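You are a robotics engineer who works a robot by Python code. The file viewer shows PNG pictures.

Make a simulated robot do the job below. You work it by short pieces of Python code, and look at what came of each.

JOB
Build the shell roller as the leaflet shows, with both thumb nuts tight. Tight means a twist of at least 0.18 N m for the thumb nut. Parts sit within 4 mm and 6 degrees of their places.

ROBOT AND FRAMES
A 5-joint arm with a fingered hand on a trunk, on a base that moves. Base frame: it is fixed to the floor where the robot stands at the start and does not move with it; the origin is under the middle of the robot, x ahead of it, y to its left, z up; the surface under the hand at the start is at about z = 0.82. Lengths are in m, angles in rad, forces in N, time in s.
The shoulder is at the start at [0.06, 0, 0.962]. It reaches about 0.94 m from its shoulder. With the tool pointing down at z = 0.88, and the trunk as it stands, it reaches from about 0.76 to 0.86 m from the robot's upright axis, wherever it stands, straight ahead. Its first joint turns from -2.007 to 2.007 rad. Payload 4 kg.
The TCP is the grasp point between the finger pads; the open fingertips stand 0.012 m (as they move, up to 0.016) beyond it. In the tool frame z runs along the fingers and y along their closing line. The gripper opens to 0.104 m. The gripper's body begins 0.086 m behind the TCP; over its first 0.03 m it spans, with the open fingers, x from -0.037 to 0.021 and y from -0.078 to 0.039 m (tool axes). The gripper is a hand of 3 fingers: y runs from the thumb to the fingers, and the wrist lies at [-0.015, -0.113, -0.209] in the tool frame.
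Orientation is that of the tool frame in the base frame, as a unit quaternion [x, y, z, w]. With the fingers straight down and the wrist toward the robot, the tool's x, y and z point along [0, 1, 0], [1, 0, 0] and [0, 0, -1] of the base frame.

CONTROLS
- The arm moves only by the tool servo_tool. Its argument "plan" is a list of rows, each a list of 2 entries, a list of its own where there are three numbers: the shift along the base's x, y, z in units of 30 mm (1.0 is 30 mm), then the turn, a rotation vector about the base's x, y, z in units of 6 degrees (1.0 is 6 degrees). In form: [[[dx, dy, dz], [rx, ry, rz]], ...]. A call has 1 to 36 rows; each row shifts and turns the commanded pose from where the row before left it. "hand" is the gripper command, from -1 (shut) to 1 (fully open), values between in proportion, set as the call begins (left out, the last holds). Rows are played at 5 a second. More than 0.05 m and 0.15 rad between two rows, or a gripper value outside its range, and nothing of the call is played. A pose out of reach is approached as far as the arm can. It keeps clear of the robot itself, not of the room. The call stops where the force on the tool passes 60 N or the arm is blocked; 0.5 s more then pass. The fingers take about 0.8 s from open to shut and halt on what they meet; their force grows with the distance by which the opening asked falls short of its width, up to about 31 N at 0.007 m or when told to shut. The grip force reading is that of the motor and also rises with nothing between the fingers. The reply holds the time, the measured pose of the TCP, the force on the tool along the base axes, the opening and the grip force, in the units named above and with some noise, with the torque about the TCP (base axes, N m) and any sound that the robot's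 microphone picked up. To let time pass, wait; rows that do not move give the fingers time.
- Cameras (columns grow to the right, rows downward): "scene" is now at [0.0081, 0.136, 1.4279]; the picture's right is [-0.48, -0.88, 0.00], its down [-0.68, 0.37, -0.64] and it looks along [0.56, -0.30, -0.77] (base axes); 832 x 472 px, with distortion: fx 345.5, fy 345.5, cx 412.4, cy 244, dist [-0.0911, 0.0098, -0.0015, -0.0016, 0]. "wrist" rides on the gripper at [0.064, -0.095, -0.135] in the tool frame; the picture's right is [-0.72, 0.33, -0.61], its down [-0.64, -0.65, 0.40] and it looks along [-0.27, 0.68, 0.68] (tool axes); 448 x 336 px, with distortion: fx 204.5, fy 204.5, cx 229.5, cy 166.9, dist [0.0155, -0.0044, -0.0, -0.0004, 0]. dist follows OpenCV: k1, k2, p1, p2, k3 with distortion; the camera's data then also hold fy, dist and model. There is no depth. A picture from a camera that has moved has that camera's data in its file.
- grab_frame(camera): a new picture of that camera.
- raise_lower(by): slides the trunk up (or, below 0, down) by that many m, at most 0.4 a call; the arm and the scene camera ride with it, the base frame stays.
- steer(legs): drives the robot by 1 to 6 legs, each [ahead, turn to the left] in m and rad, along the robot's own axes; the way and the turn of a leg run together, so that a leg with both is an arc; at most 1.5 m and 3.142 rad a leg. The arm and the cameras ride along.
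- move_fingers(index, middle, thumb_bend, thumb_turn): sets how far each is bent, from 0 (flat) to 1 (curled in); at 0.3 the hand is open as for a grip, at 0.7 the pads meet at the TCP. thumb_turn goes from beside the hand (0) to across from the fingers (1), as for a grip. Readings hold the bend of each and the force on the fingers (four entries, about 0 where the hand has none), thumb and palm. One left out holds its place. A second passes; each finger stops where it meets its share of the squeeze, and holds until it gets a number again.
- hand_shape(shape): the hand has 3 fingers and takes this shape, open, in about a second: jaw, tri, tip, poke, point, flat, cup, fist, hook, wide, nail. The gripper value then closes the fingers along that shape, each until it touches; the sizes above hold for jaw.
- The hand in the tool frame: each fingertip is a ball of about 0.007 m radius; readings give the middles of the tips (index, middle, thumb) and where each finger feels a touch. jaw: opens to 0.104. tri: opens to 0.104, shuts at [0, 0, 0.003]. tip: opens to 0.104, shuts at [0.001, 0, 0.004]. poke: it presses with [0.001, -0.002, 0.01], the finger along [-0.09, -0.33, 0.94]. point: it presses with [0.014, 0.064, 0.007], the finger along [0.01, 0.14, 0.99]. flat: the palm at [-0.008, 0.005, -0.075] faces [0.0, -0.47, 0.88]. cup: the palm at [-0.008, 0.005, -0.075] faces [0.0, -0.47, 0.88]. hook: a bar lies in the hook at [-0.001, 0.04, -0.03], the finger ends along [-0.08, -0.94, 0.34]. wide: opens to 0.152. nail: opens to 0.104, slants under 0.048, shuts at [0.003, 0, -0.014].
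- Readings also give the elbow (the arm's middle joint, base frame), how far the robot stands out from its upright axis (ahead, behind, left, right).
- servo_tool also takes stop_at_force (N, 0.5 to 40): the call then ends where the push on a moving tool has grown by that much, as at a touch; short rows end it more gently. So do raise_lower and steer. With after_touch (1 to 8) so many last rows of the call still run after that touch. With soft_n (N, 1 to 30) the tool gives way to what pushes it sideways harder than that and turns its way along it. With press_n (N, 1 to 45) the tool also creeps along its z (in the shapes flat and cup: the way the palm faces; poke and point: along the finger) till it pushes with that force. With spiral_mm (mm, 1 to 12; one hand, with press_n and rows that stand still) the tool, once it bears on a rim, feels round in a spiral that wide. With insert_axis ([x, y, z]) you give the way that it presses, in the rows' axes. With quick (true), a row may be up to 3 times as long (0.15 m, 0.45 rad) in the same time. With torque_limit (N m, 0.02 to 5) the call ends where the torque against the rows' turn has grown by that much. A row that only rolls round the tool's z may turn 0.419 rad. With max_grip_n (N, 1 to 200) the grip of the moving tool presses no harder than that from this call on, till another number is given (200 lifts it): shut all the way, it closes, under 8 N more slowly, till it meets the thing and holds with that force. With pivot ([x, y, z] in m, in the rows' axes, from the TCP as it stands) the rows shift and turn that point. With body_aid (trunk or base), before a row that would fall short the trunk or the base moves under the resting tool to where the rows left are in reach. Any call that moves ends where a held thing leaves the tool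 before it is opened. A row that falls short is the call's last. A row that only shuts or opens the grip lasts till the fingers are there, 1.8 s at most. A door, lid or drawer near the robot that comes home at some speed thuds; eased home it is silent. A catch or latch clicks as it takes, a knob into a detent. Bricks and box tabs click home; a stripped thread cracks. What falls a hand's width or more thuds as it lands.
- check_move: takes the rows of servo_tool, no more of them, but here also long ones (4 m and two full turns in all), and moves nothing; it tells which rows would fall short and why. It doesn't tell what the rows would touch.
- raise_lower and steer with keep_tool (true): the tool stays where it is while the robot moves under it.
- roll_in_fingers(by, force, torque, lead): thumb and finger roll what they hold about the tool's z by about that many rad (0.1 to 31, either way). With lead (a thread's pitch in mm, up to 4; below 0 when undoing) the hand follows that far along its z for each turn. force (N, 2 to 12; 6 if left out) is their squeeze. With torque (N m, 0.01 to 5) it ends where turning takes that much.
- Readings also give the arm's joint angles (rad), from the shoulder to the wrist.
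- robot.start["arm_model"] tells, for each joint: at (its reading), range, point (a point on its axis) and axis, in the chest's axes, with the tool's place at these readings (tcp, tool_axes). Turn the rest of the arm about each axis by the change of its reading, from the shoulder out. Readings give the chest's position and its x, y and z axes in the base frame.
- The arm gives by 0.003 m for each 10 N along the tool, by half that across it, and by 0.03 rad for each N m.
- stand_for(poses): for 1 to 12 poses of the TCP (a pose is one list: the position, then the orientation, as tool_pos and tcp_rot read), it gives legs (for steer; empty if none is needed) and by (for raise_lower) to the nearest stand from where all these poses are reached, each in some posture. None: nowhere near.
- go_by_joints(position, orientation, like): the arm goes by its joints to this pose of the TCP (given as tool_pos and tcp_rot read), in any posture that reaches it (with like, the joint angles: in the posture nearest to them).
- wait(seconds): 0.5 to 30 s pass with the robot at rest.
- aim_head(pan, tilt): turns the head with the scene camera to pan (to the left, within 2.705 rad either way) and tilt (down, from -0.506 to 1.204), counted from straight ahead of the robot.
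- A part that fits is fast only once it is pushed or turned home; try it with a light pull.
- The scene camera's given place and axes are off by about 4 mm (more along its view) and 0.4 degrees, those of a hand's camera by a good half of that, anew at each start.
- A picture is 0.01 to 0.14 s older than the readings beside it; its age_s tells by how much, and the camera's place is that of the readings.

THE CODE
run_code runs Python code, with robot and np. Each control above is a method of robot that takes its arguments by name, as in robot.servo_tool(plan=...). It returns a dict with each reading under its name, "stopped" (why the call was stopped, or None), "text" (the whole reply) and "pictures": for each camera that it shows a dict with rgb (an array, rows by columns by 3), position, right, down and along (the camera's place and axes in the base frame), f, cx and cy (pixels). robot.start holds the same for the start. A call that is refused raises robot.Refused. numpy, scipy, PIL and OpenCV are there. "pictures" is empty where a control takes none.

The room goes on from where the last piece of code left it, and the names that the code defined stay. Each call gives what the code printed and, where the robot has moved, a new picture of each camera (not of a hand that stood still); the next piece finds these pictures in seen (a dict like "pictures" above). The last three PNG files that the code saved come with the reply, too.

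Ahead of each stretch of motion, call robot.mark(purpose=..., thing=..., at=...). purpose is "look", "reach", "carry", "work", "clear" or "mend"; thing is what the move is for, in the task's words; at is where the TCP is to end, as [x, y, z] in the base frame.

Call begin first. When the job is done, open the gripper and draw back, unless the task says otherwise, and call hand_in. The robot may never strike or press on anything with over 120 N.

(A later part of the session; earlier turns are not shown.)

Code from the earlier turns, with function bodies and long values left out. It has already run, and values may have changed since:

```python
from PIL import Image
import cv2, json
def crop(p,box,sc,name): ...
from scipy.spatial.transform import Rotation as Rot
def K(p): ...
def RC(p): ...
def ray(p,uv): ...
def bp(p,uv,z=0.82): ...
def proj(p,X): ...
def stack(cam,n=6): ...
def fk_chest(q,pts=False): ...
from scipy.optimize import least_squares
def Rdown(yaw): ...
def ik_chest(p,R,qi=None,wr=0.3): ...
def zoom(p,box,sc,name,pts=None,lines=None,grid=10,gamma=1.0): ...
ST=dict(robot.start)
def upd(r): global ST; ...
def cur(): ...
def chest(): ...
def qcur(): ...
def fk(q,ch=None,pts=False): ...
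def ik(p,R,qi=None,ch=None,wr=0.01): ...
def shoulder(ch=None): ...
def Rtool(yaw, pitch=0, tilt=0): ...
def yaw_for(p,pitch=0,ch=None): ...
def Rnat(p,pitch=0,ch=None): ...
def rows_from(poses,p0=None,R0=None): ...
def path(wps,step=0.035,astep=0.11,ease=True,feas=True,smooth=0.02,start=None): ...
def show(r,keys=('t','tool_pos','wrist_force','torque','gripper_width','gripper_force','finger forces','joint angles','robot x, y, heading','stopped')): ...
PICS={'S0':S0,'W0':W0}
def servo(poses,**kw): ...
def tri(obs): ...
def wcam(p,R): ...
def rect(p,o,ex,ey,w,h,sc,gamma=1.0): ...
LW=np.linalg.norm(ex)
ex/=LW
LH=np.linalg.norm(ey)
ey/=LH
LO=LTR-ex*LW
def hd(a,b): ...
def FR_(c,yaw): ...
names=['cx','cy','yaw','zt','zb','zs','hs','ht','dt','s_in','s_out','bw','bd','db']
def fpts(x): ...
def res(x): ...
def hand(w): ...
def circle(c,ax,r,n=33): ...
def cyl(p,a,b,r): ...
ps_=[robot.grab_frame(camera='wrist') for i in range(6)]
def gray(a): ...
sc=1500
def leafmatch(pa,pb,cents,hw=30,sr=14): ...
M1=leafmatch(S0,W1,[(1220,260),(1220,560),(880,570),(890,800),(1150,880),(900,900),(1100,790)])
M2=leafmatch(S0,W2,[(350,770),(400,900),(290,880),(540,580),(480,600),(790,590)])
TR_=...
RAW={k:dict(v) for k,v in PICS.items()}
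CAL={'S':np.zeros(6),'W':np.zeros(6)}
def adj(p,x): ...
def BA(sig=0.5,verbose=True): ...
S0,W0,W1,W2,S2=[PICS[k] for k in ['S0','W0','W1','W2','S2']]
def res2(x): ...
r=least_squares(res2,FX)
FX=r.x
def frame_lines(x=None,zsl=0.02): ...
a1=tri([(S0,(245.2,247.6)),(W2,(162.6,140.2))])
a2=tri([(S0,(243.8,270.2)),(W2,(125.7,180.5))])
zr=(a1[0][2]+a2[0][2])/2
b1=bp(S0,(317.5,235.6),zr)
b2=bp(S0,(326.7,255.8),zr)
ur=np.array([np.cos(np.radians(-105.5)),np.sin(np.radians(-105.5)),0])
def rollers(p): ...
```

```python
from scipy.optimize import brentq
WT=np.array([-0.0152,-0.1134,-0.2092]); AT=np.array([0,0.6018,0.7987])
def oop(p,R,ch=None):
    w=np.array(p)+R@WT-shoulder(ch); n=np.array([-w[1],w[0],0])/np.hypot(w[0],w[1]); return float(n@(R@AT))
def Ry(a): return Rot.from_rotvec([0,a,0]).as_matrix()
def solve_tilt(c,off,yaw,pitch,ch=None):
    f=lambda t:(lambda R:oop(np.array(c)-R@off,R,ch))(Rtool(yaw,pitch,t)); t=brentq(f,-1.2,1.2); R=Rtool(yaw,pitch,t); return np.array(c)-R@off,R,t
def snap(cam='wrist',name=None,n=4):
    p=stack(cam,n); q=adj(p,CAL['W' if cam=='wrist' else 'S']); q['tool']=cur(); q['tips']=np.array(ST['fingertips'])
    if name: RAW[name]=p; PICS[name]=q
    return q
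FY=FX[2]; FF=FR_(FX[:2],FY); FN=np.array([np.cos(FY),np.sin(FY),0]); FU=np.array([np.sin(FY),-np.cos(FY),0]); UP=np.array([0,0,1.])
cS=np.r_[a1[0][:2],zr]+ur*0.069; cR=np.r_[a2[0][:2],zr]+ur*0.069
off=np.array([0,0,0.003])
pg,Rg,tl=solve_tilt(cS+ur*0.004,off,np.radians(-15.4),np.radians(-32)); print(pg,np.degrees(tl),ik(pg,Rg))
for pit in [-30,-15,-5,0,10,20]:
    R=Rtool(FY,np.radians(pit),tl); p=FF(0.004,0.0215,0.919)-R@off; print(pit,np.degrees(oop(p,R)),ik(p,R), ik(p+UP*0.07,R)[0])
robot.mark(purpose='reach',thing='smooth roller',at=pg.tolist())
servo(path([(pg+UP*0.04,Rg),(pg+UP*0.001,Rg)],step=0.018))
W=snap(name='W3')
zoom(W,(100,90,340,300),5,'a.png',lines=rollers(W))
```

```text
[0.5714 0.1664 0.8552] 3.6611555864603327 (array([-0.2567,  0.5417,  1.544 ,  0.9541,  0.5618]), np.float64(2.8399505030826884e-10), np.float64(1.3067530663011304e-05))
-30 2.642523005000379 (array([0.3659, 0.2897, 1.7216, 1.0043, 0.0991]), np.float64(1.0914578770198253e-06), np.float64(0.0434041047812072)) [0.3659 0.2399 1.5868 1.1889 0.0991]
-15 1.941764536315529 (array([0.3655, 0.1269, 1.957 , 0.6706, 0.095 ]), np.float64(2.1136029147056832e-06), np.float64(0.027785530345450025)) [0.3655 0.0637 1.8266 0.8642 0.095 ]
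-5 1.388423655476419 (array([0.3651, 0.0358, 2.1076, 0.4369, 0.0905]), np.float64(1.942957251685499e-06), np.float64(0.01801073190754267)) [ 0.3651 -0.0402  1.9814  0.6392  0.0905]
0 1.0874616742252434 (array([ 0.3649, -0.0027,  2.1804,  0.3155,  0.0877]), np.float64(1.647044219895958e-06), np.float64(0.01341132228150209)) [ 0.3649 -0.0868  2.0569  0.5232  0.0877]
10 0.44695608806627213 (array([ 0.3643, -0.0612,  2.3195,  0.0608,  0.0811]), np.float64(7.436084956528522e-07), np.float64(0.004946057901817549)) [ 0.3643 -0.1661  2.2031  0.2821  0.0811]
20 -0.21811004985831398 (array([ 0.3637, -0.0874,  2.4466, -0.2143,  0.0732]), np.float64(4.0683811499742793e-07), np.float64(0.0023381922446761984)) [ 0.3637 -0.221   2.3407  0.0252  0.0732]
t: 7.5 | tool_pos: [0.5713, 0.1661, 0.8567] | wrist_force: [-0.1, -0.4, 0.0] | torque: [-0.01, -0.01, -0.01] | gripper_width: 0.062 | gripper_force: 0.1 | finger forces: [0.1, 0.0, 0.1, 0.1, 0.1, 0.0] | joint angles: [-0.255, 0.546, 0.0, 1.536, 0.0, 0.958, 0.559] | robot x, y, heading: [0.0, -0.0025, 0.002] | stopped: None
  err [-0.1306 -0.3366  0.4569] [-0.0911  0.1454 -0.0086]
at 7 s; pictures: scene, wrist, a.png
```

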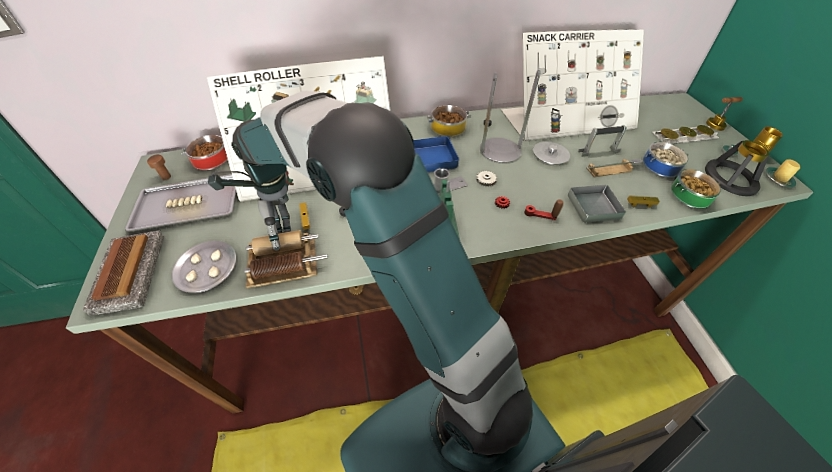

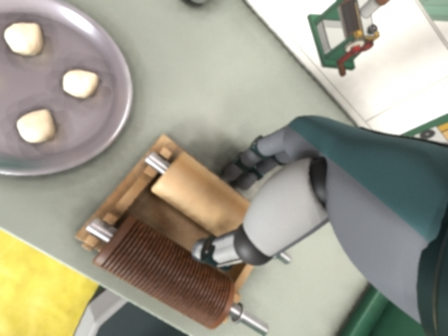

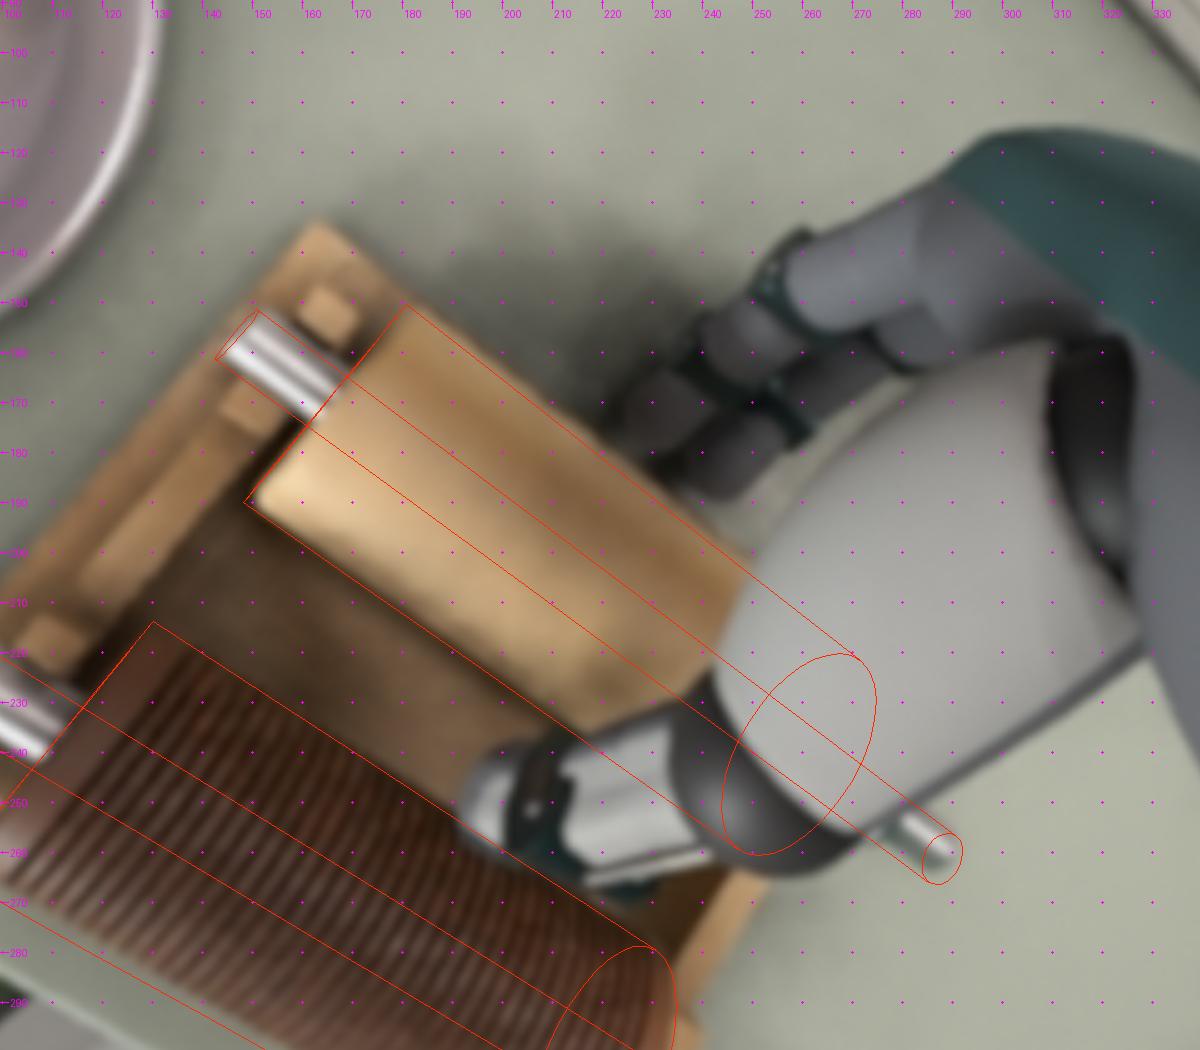

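```python
Z=[[0,0,0],[0,0,0]]
def hold(n=1,**kw):
    r=upd(robot.servo_tool(plan=[Z]*n,**kw)); show(r); return r
zoom(PICS['W3'],(60,200,290,336),6,'c.png',lines=rollers(PICS['W3']),gamma=0.8)
r=hold(1,hand=-1); print(ST['fingertips'],ST['bend'])
if 0.03<ST['gripper_width']<0.045:
    p,R=cur()
    robot.mark(purpose='carry',thing='smooth roller',at=(p+UP*0.05).tolist())
    servo(path([(p+UP*0.05,R)],step=0.015))
    W=snap(name='W4'); print(ST['fingertips'])
    p,R=cur(); c=p+R@off; ax=R@Rg.T@ur
    zoom(W,(100,90,340,300),5,'a.png',lines=cyl(W,c-ax*0.073,c+ax*0.086,0.005)+cyl(W,c-ax*0.055,c+ax*0.047,0.0195))
```

```text
t: 9.4 | tool_pos: [0.5715, 0.1664, 0.8566] | wrist_force: [0.6, 0.1, 0.9] | torque: [0.02, 0.03, 0.01] | gripper_width: 0.0294 | gripper_force: 30.5 | finger forces: [19.1, 9.3, 0.0, 0.1, 28.2, 0.0] | joint angles: [-0.255, 0.548, 0.0, 1.536, 0.0, 0.958, 0.559] | robot x, y, heading: [0.0, -0.0025, 0.002] | stopped: None
[[0.0057, 0.0224, 0.0046], [-0.0111, 0.0236, 0.0031], [0.0, -0.0246, 0.0028]] [0.59, 0.58, 0.57, 1.0]
at 9 s; pictures: scene, wrist, c.png
```

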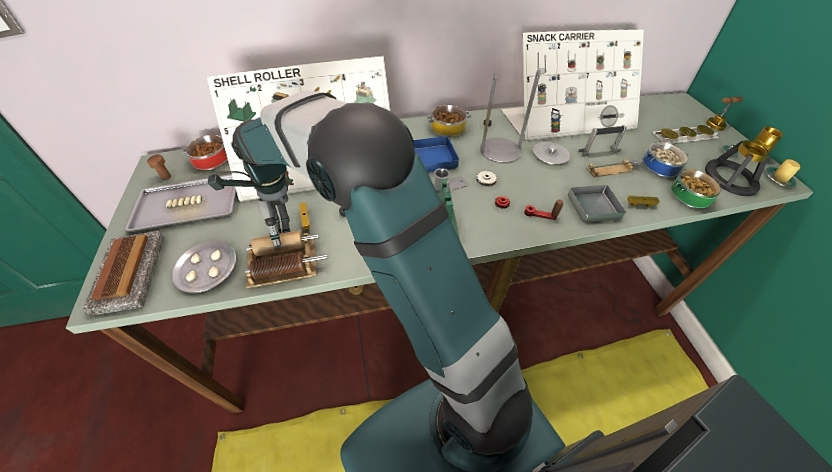

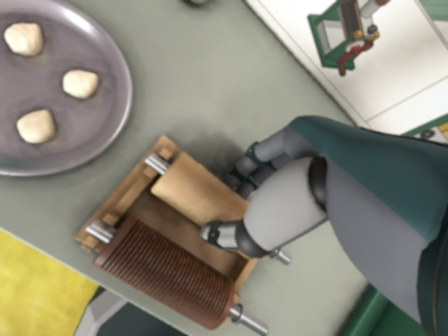

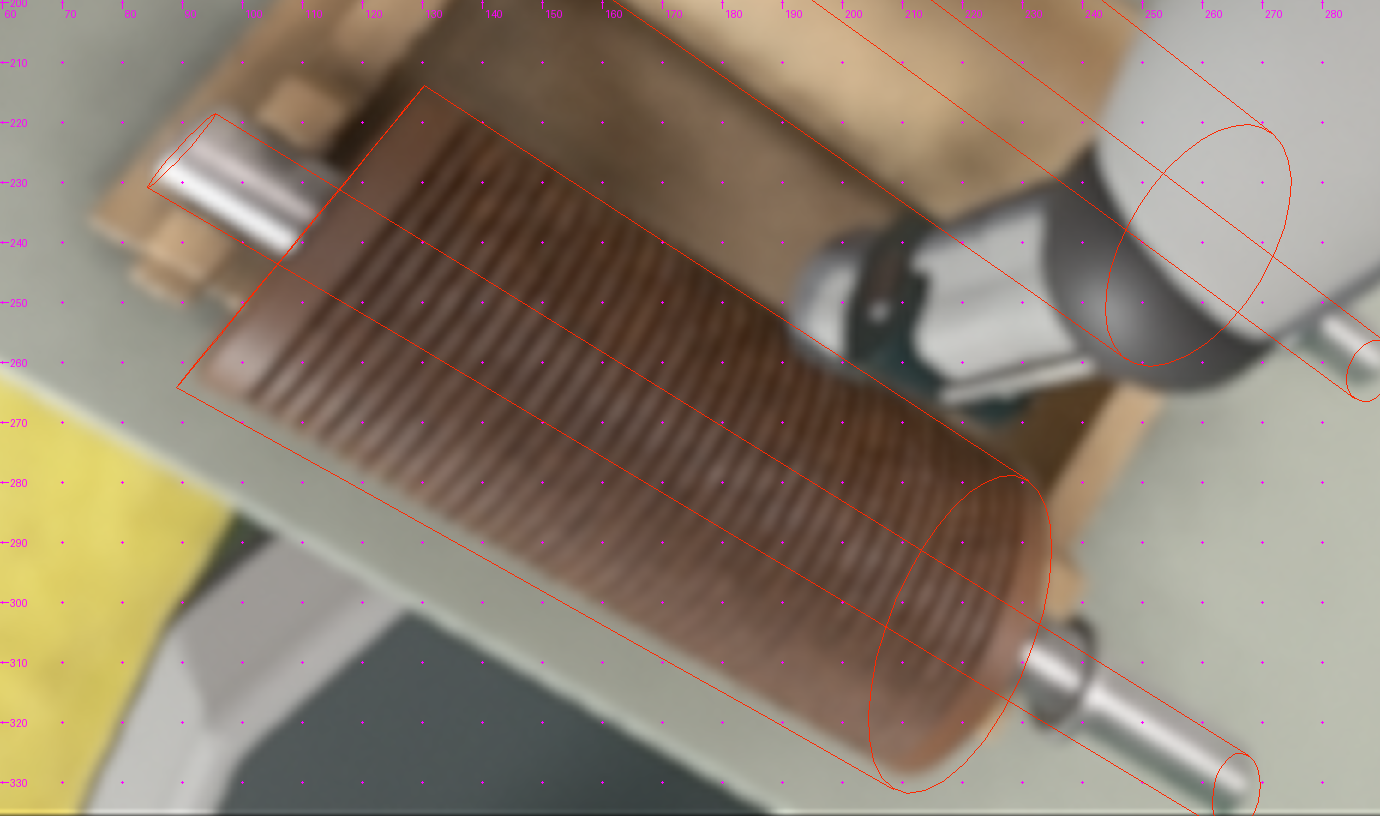

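```python
W=PICS['W3']; a=np.r_[a2[0][:2],zr]
zoom(W,(195,280,285,336),14,'a.png',gamma=0.8)
zoom(W,(195,280,285,336),14,'b.png',gamma=0.8,lines=[circle(a+ur*s,ur,r) for s,r in [(0.118,0.019),(0.130,0.007),(0.138,0.007),(0.173,0.0045)]])
zoom(S0,(290,225,335,275),20,'c.png',gamma=1.3)
```

```text
at 9 s; pictures: a.png, b.png, c.png
```

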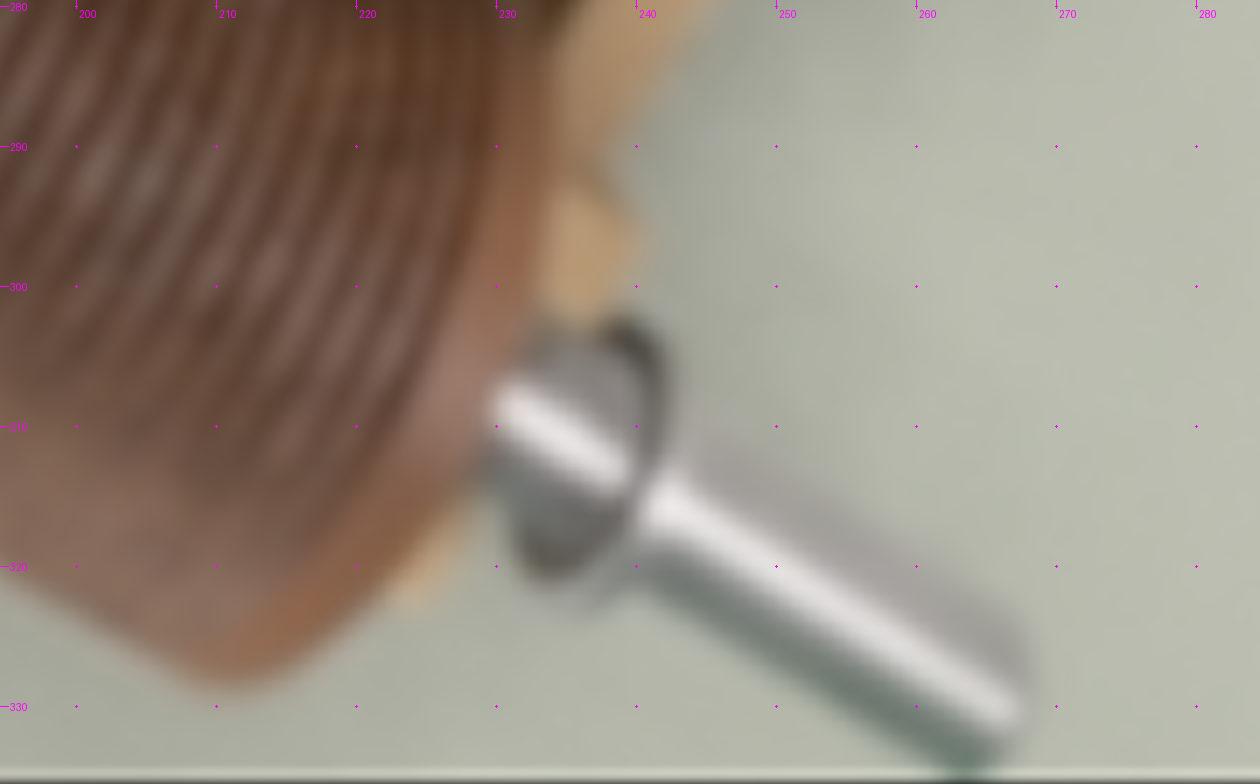

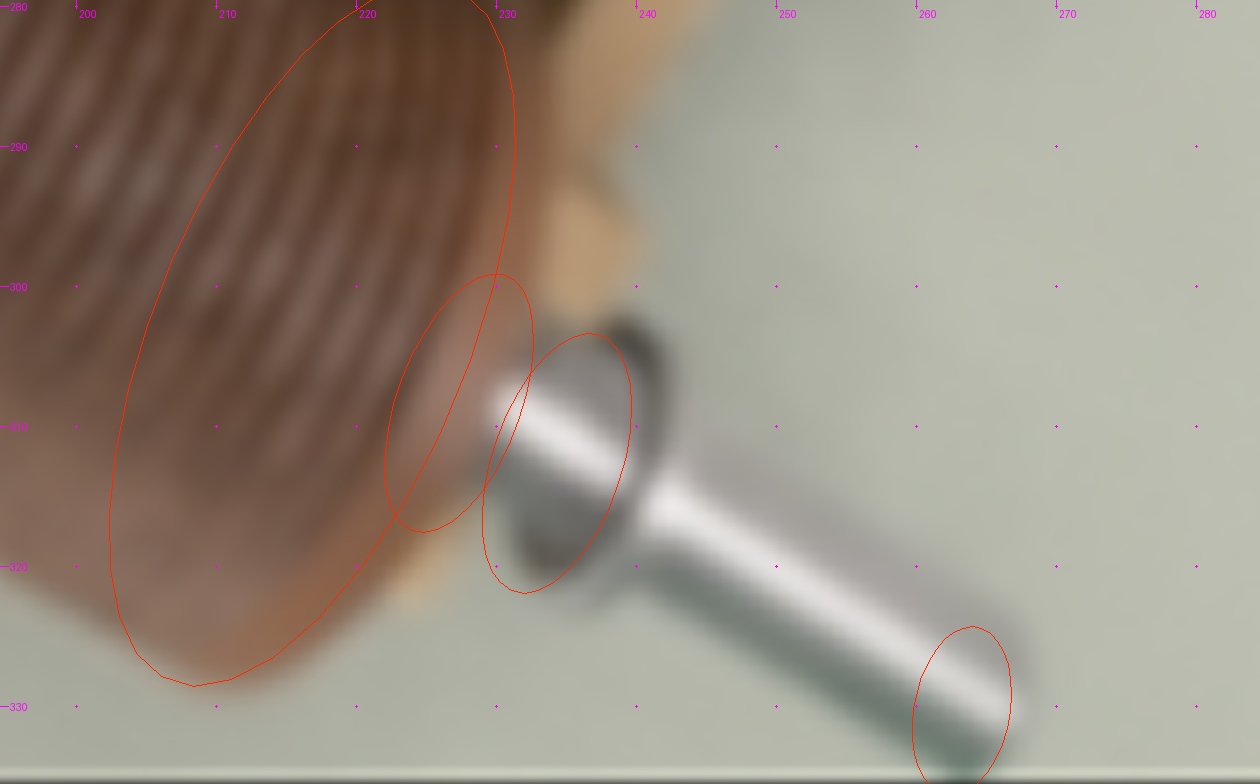

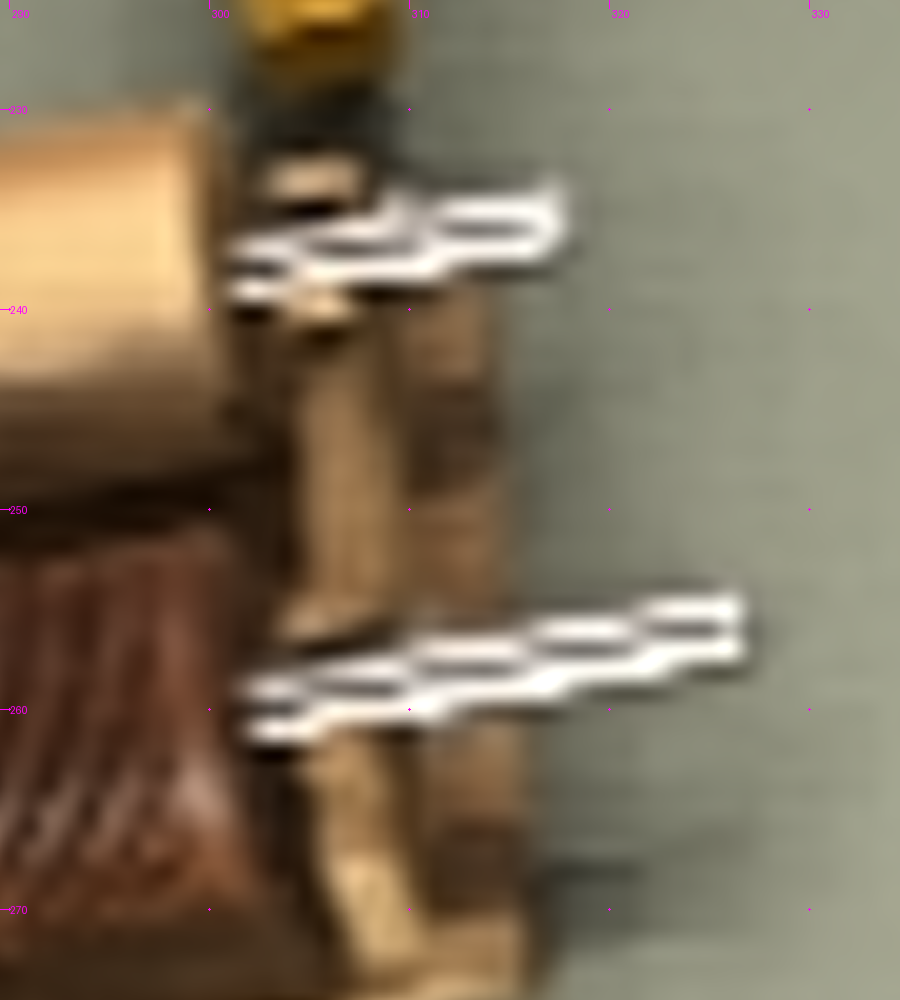

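```python
p,R=cur()
hc=R.T@(cS-p); hax=R.T@ur; print(hc,hax)
def align(R,a_tool,a_world):
    v=R@a_tool; w=np.cross(v,a_world); s=np.linalg.norm(w)
    return (Rot.from_rotvec(w/s*np.arctan2(s,v@a_world)).as_matrix() if s>1e-9 else np.eye(3))@R
def solve_spin(c,hc,hax,axw,R0,lo=-0.7,hi=0.7,ch=None):
    Ra=align(R0,hax,axw); g=lambda t:Rot.from_rotvec(axw*t).as_matrix()@Ra
    f=lambda t:oop(c-g(t)@hc,g(t),ch)
    try: t=brentq(f,lo,hi)
    except ValueError:
        ts=np.linspace(lo,hi,60); t=ts[np.argmin([abs(f(x)) for x in ts])]; print('no exact fit',np.degrees(f(t)))
    return c-g(t)@hc,g(t),t
cB=FF(0.0006,0.0215,0.919)
pB,RB,t=solve_spin(cB,hc,hax,FU,Rtool(FY,np.radians(15),tl)); print(pB,np.degrees(t),ik(pB,RB))
mid=np.array([0.545,0.04,1.005])
ps=path([(p+UP*0.045,R),(p+UP*0.1+[-0.005,-0.03,0],Rtool(np.radians(-15),np.radians(-28),tl)),(mid,Rtool(np.radians(-12),np.radians(-12),tl)),(pB+UP*0.085,RB),(pB+UP*0.036,RB)],step=0.028)
print(len(ps),path.worst)
robot.mark(purpose='carry',thing='smooth roller',at=pB.tolist())
servo(ps)
W=snap(name='W4'); print(ST['fingertips'])
def held_roller(W,hc,hax,l=0.089):
    p,R=W['tool']; c=p+R@hc; ax=R@hax
    return cyl(W,c-ax*0.068,c+ax*l,0.005)+cyl(W,c-ax*0.0508,c+ax*0.0508,0.0192)+[circle(c+ax*0.0705,ax,0.0075)]
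zoom(W,(90,110,330,330),5.5,'a.png',lines=held_roller(W,hc,hax)+frame_lines(),gamma=0.8)
```

```text
[0.0039 0.0007 0.0044] [-0.9981 -0.0002 -0.0612]
[ 0.4991 -0.1488  0.9229] 0.07315208370202399 (array([ 0.3651, -0.0841,  2.3877, -0.0725,  0.0749]), np.float64(1.5087124082903576e-08), np.float64(9.156219519921152e-05))
18 [np.float64(7.4452826402648175e-06), np.float64(0.06412447369183868)]
t: 13.4 | tool_pos: [0.5015, -0.1507, 0.9584] | wrist_force: [0.1, -0.2, -1.2] | torque: [0.01, 0.0, 0.02] | gripper_width: 0.0282 | gripper_force: 30.6 | finger forces: [17.9, 9.6, 0.0, 0.0, 28.2, 0.0] | joint angles: [0.367, -0.14, 0.0, 2.33, 0.0, 0.037, 0.07] | robot x, y, heading: [0.0, -0.0025, 0.002] | stopped: None
  err [ 2.4192 -1.9    -0.4678] [-0.1449 -0.0265  0.0155]
[[0.0054, 0.0221, 0.0047], [-0.0098, 0.0221, 0.0026], [-0.0004, -0.0238, 0.0028]]
at 13 s; pictures: scene, wrist, a.png
```

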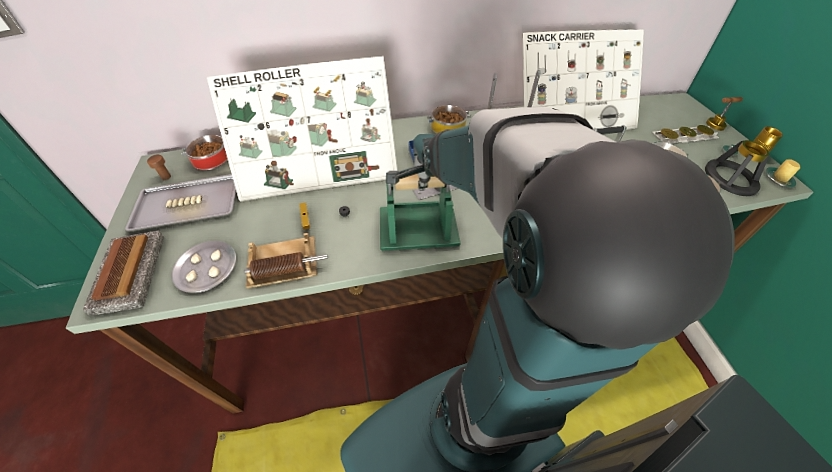

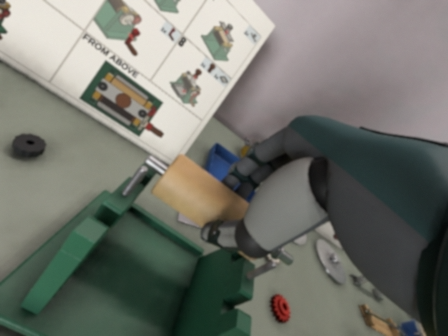

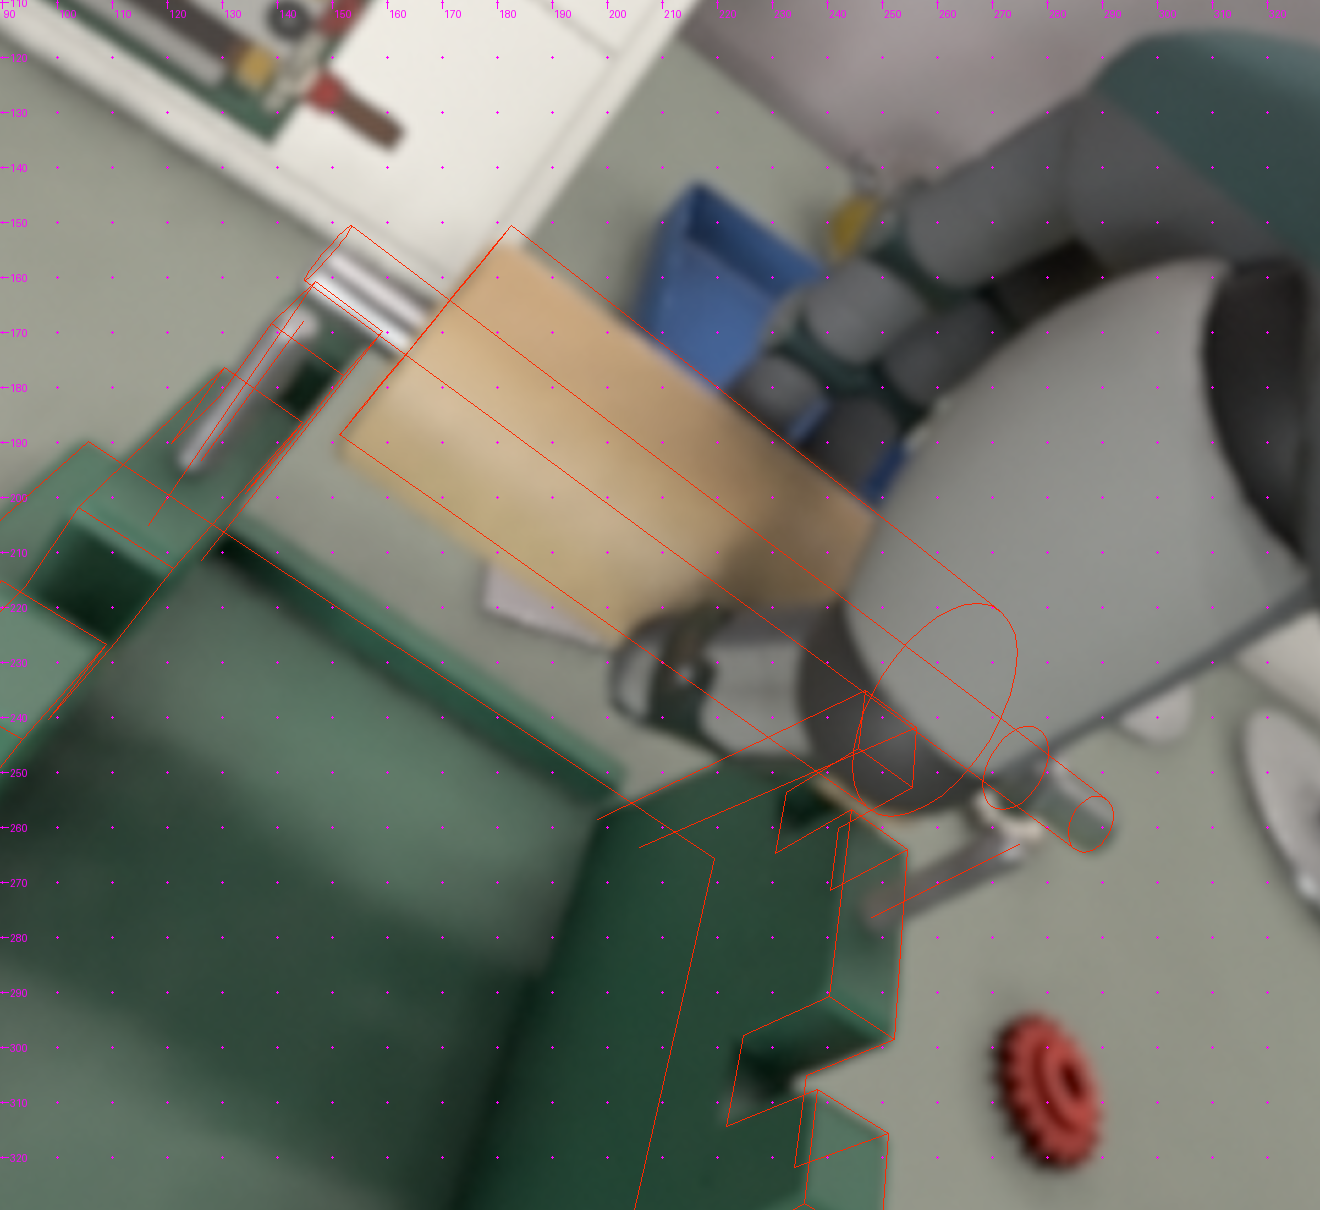

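```python
hc=np.array([0.0039,-0.0007,0.0044]); hax=np.array([-0.9981,0.005,-0.0612]); hax/=np.linalg.norm(hax)
pB,RB,t=solve_spin(cB,hc,hax,FU,RB)
r=servo(path([(pB+UP*0.027,RB),(pB-UP*0.004,RB)],step=0.005,ease=False,smooth=0),stop_at_force=5)
p,R=cur(); c=p+R@hc; print('roller centre u,n,z',(c-FF(0,0,0))@FU,(c-FF(0,0,0))@FN,c[2])
W=snap(name='W5')
zoom(W,(90,110,330,330),5.5,'a.png',lines=held_roller(W,hc,hax)+frame_lines(),gamma=0.8)
```

```text
t: 14.6 | tool_pos: [0.4989, -0.1512, 0.9547] | wrist_force: [-0.6, 0.6, -1.1] | torque: [-0.08, 0.04, -0.04] | gripper_width: 0.0267 | gripper_force: 30.4 | finger forces: [18.2, 10.4, 0.0, 0.0, 29.2, 0.0] | joint angles: [0.368, -0.12, 0.0, 2.293, 0.0, 0.12, 0.079] | robot x, y, heading: [0.0, -0.0025, 0.002] | stopped: stopped in row 3: the force on the tool changed by as much as was asked; the commanded pose now lies on the row's line, as far along as the tool got
  err [-1.649  -1.7756 35.4939] [-0.2725 -0.285   0.0201]
roller centre u,n,z 0.0029085368889458646 0.020760623309392667 0.950485616656103
at 15 s; pictures: scene, wrist, a.png
```

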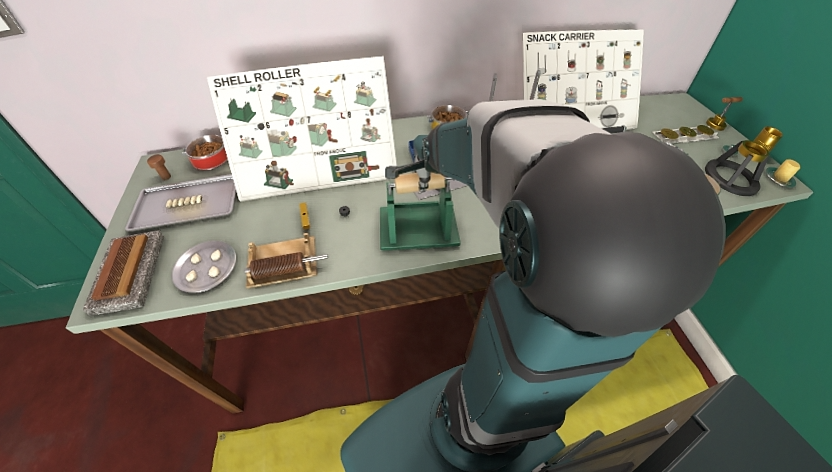

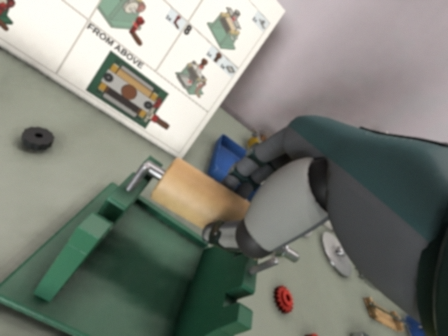

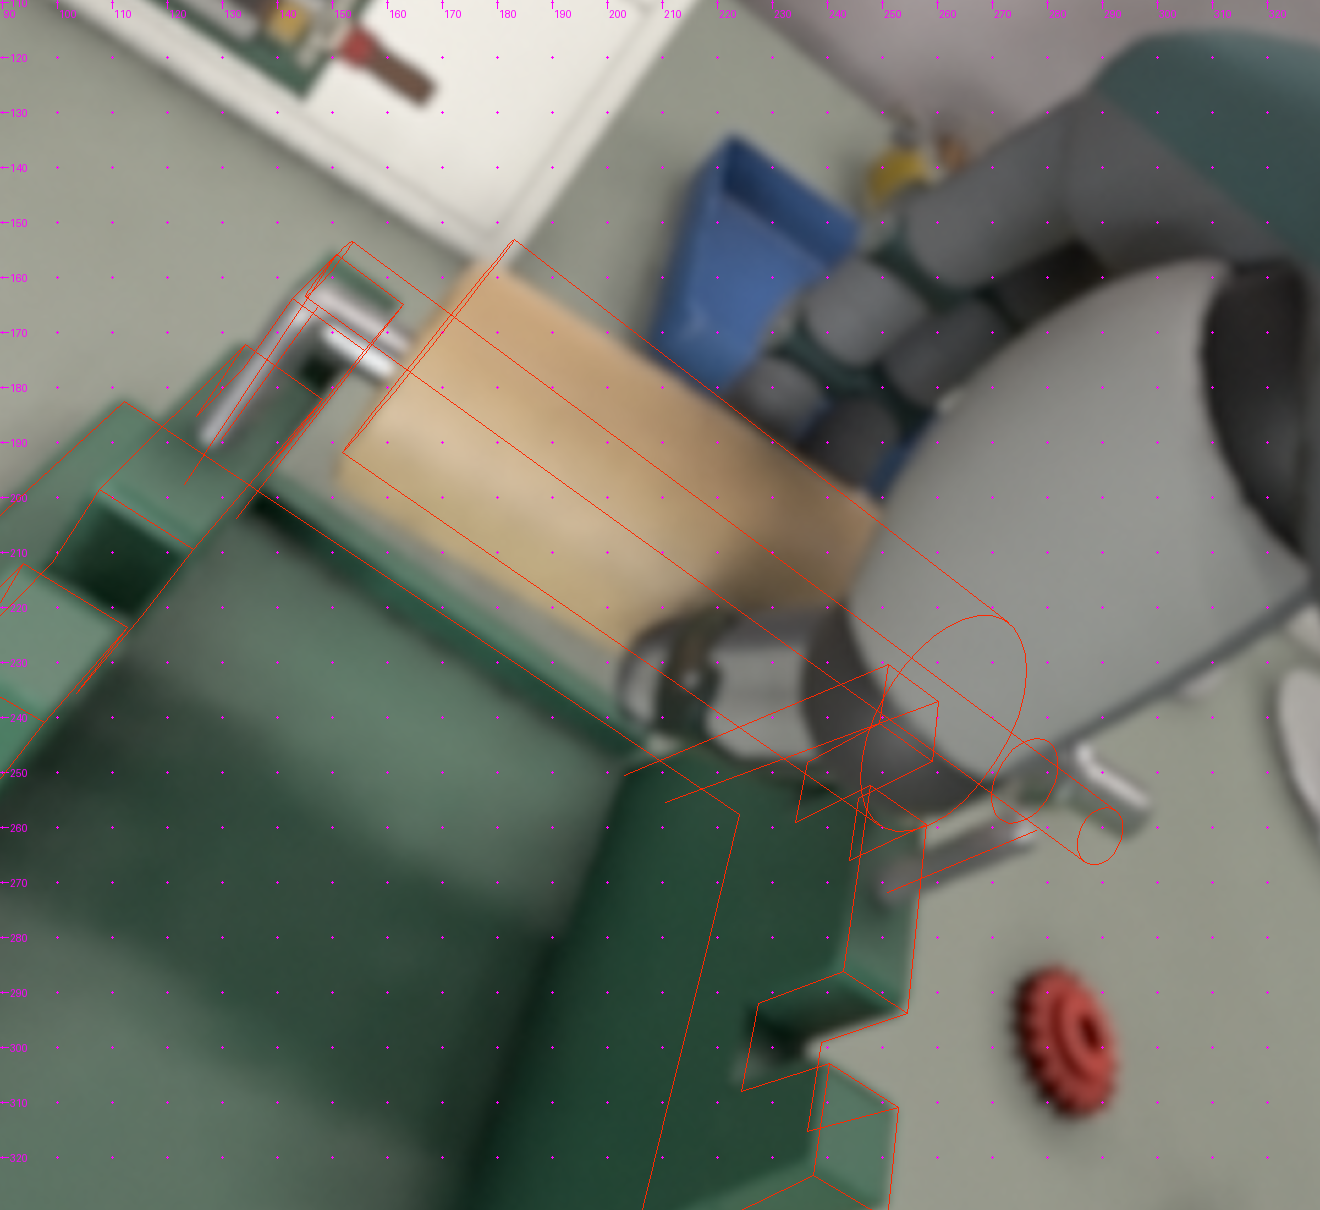

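```python
def fco(c): d=np.array(c)-FF(0,0,0); return np.array([d@FU,d@FN,d[2]])
p,R=cur()
robot.mark(purpose='mend',thing='smooth roller',at=(p+UP*0.003-FU*0.003).tolist())
servo([(p+UP*0.002-FU*0.0015,R),(p+UP*0.003-FU*0.003,R)])
p,R=cur(); print(fco(p+R@hc),ST['fingertips'])
W=snap(name='W6')
zoom(W,(120,135,310,290),7,'a.png',lines=held_roller(W,hc,hax),gamma=0.8)
zoom(snap('scene'),(375,160,465,215),14,'b.png',gamma=0.8)
```

```text
t: 15.5 | tool_pos: [0.4995, -0.1467, 0.9577] | wrist_force: [0.3, 0.2, -2.0] | torque: [-0.01, 0.01, -0.02] | gripper_width: 0.0267 | gripper_force: 31.2 | finger forces: [19.4, 9.1, 0.0, 0.0, 28.7, 0.1] | joint angles: [0.361, -0.126, 0.0, 2.286, 0.0, 0.141, 0.091] | robot x, y, heading: [0.0, -0.0025, 0.002] | stopped: None
  err [-0.6431  1.7697  0.    ] [ 0.5574  0.2142 -0.1045]
[-0.0015  0.0194  0.9535] [[0.0046, 0.021, 0.0036], [-0.0107, 0.0213, 0.004], [-0.0005, -0.0242, 0.0033]]
at 15 s; pictures: scene, wrist, a.png, b.png
```

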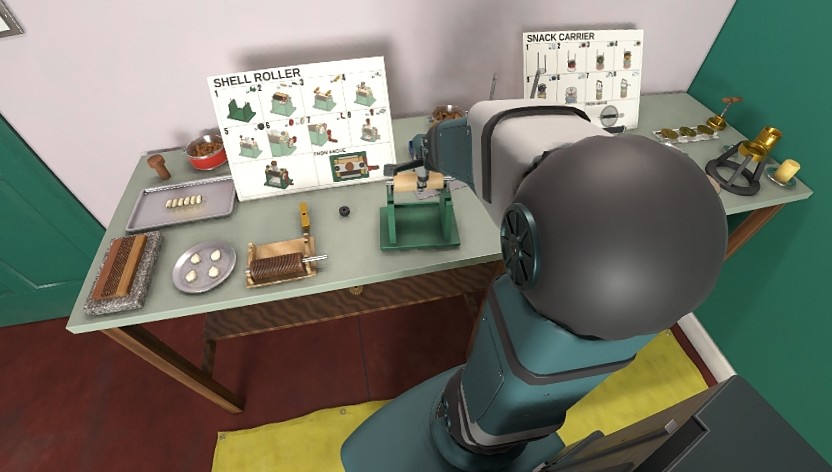

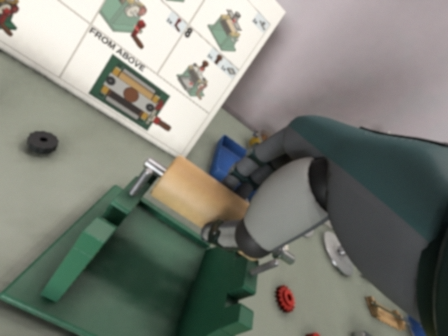

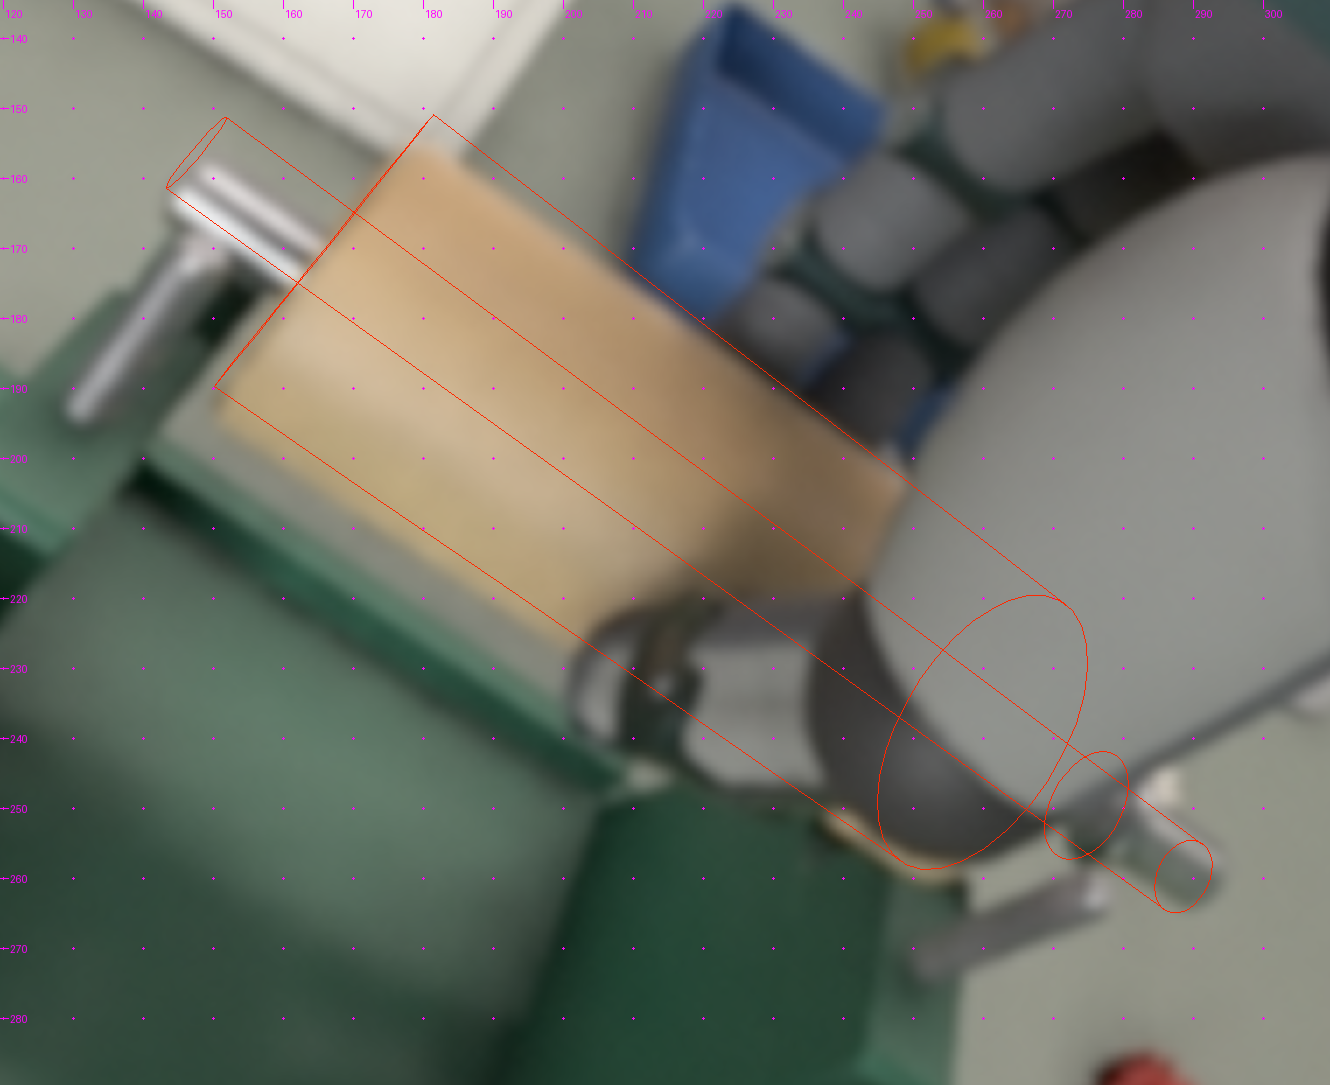

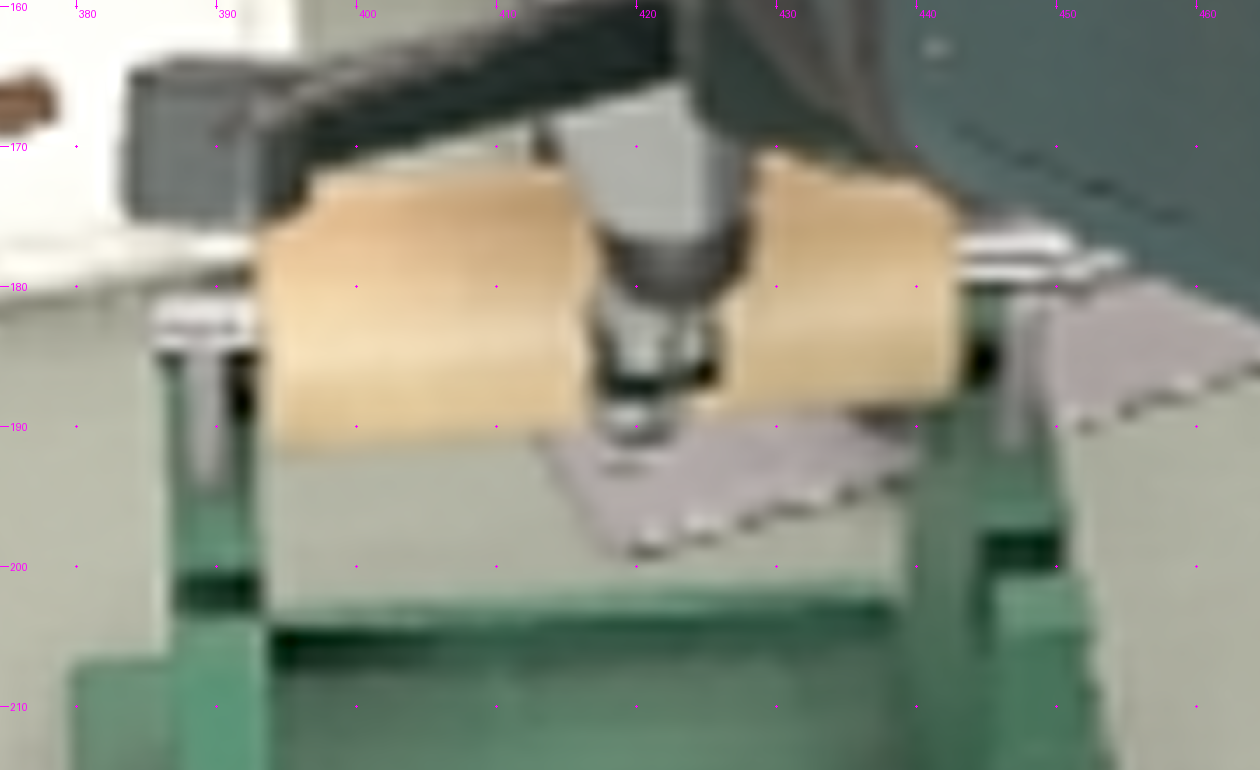

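```python
def subpix_edges(p,segs,hw=4,n=12,ch=None):
    """for each approx segment (uv0,uv1) find strongest colour edge across it"""
    from scipy.ndimage import map_coordinates
    img=np.asarray(p['rgb'],float); out=[]
    for a,b in segs:
        a=np.array(a,float);b=np.array(b,float);d=(b-a)/np.linalg.norm(b-a);nn=np.array([-d[1],d[0]]); pts=[]
        for s in np.linspace(0,1,n):
            c=a+s*(b-a); t=np.arange(-hw,hw+0.01,0.1)
            prof=np.mean([[map_coordinates(img[...,k],[(c+o*d)[1]+t*nn[1],(c+o*d)[0]+t*nn[0]],order=3) for k in range(3)] for o in (-0.7,0,0.7)],0)
            g=np.linalg.norm(np.gradient(prof,axis=1),axis=0); g[:3]=0; g[-3:]=0; pts.append(c+t[g.argmax()]*nn)
        out.append(np.array(pts))
    return out
def raydist(p,uv,c,ax):
    d=ray(p,uv); n=np.cross(d,ax); n/=np.linalg.norm(n,axis=1,keepdims=True); return n@(np.array(c)-p['position'])
S=snap('scene'); W=PICS['W6']
E=subpix_edges(W,[((183,157),(205,171)),((154,198),(196,224))],hw=3,n=6); ES=subpix_edges(S,[((396,191.5),(411,190.6)),((427,189),(436,188.6)),((399,172.2),(412,171.6))],hw=2.5,n=4)
def f(x):
    c=FF(x[0],x[1],x[2]); ax=FU+x[3]*FN+x[4]*UP; ax/=np.linalg.norm(ax); rr=x[5]
    r=[(abs(raydist(W,e,c,ax))-rr)*1e3/0.4 for e in E]+[(abs(raydist(S,e,c,ax))-rr)*1e3/1.5 for e in ES]
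    r+=[(proj(W,c-ax*0.068)-(146.8,159.7))/1,(proj(W,c+ax*0.089)-(290,259))/1,(proj(S,c-ax*0.068)-(385.5,182.8))/0.7,raydist(S,[(446,177.8)],c,ax)*1e3/1.0]
    p,R=W['tool']; h=R.T@(c-p); r+=[[(h[1]+0.0012)/0.0007,(h[2]-0.0044)/0.0015,(rr-0.0192)/0.0003]]
    return np.concatenate(r)
r=least_squares(f,[0,0.02,0.953,0,0,0.0192],x_scale=0.001); print(r.x,np.round(r.fun,1))
x=r.x; c=FF(*x[:3]); ax=FU+x[3]*FN+x[4]*UP; ax/=np.linalg.norm(ax); p,R=W['tool']; print(R.T@(c-p),R.T@ax)
```

```text
[-0.0005  0.0183  0.9532  0.0249  0.0198  0.0193] [-2.2 -0.3 -0.1 -0.2 -0.   0.2 -0.7 -0.3  0.1  0.5  0.9  1.4 -0.3 -0.5
 -0.5 -0.2 -2.4  1.  -0.5  0.1  1.6  2.7  3.4  0.4 -1.   1.   0.8 -0.6
  0.2  0.3  1.3 -1.   0.   0.5]
[ 0.0029 -0.0019  0.0044] [-0.9961  0.0356 -0.0805]
at 15 s; pictures: none, as the robot has not moved
```

```python
hc=R.T@(c-p); hax=R.T@ax
def feas_about(c,hc,R0,axw,lo=-0.5,hi=0.5,ch=None):
    g=lambda t:Rot.from_rotvec(np.array(axw)*t).as_matrix()@R0
    t=brentq(lambda t:oop(c-g(t)@hc,g(t),ch),lo,hi); return c-g(t)@hc,g(t),t
pB,RB,t=feas_about(FF(0.0002,0.0215,0.919),hc,align(R,hax,FU),FN); print(np.degrees(t))
robot.mark(purpose='carry',thing='smooth roller',at=pB.tolist())
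r=servo(path([(pB+UP*0.031,RB)],step=0.003,ease=False,smooth=0)+[(pB+UP*h,RB) for h in np.arange(0.027,-0.006,-0.004)],stop_at_force=4)
p,R=cur(); print(fco(p+R@hc))
W=snap(name='W7')
zoom(W,(90,110,330,330),5.5,'a.png',lines=held_roller(W,hc,hax)+frame_lines(),gamma=0.8)
```

```text
0.24247975745803677
t: 17.3 | tool_pos: [0.5021, -0.1473, 0.9441] | wrist_force: [-0.7, -1.1, -1.6] | torque: [0.01, -0.01, -0.01] | gripper_width: 0.0265 | gripper_force: 31.1 | finger forces: [19.6, 9.1, 0.0, 0.0, 28.8, 0.0] | joint angles: [0.363, -0.098, 0.0, 2.302, 0.0, 0.094, 0.12] | robot x, y, heading: [0.0, -0.0025, 0.002] | stopped: stopped in row 7: the force on the tool changed by as much as was asked; the commanded pose now lies on the row's line, as far along as the tool got
  err [ 0.0522  1.4278 25.6769] [-0.0785 -0.0109  0.1123]
[-0.0011  0.021   0.9397]
at 17 s; pictures: scene, wrist, a.png
```

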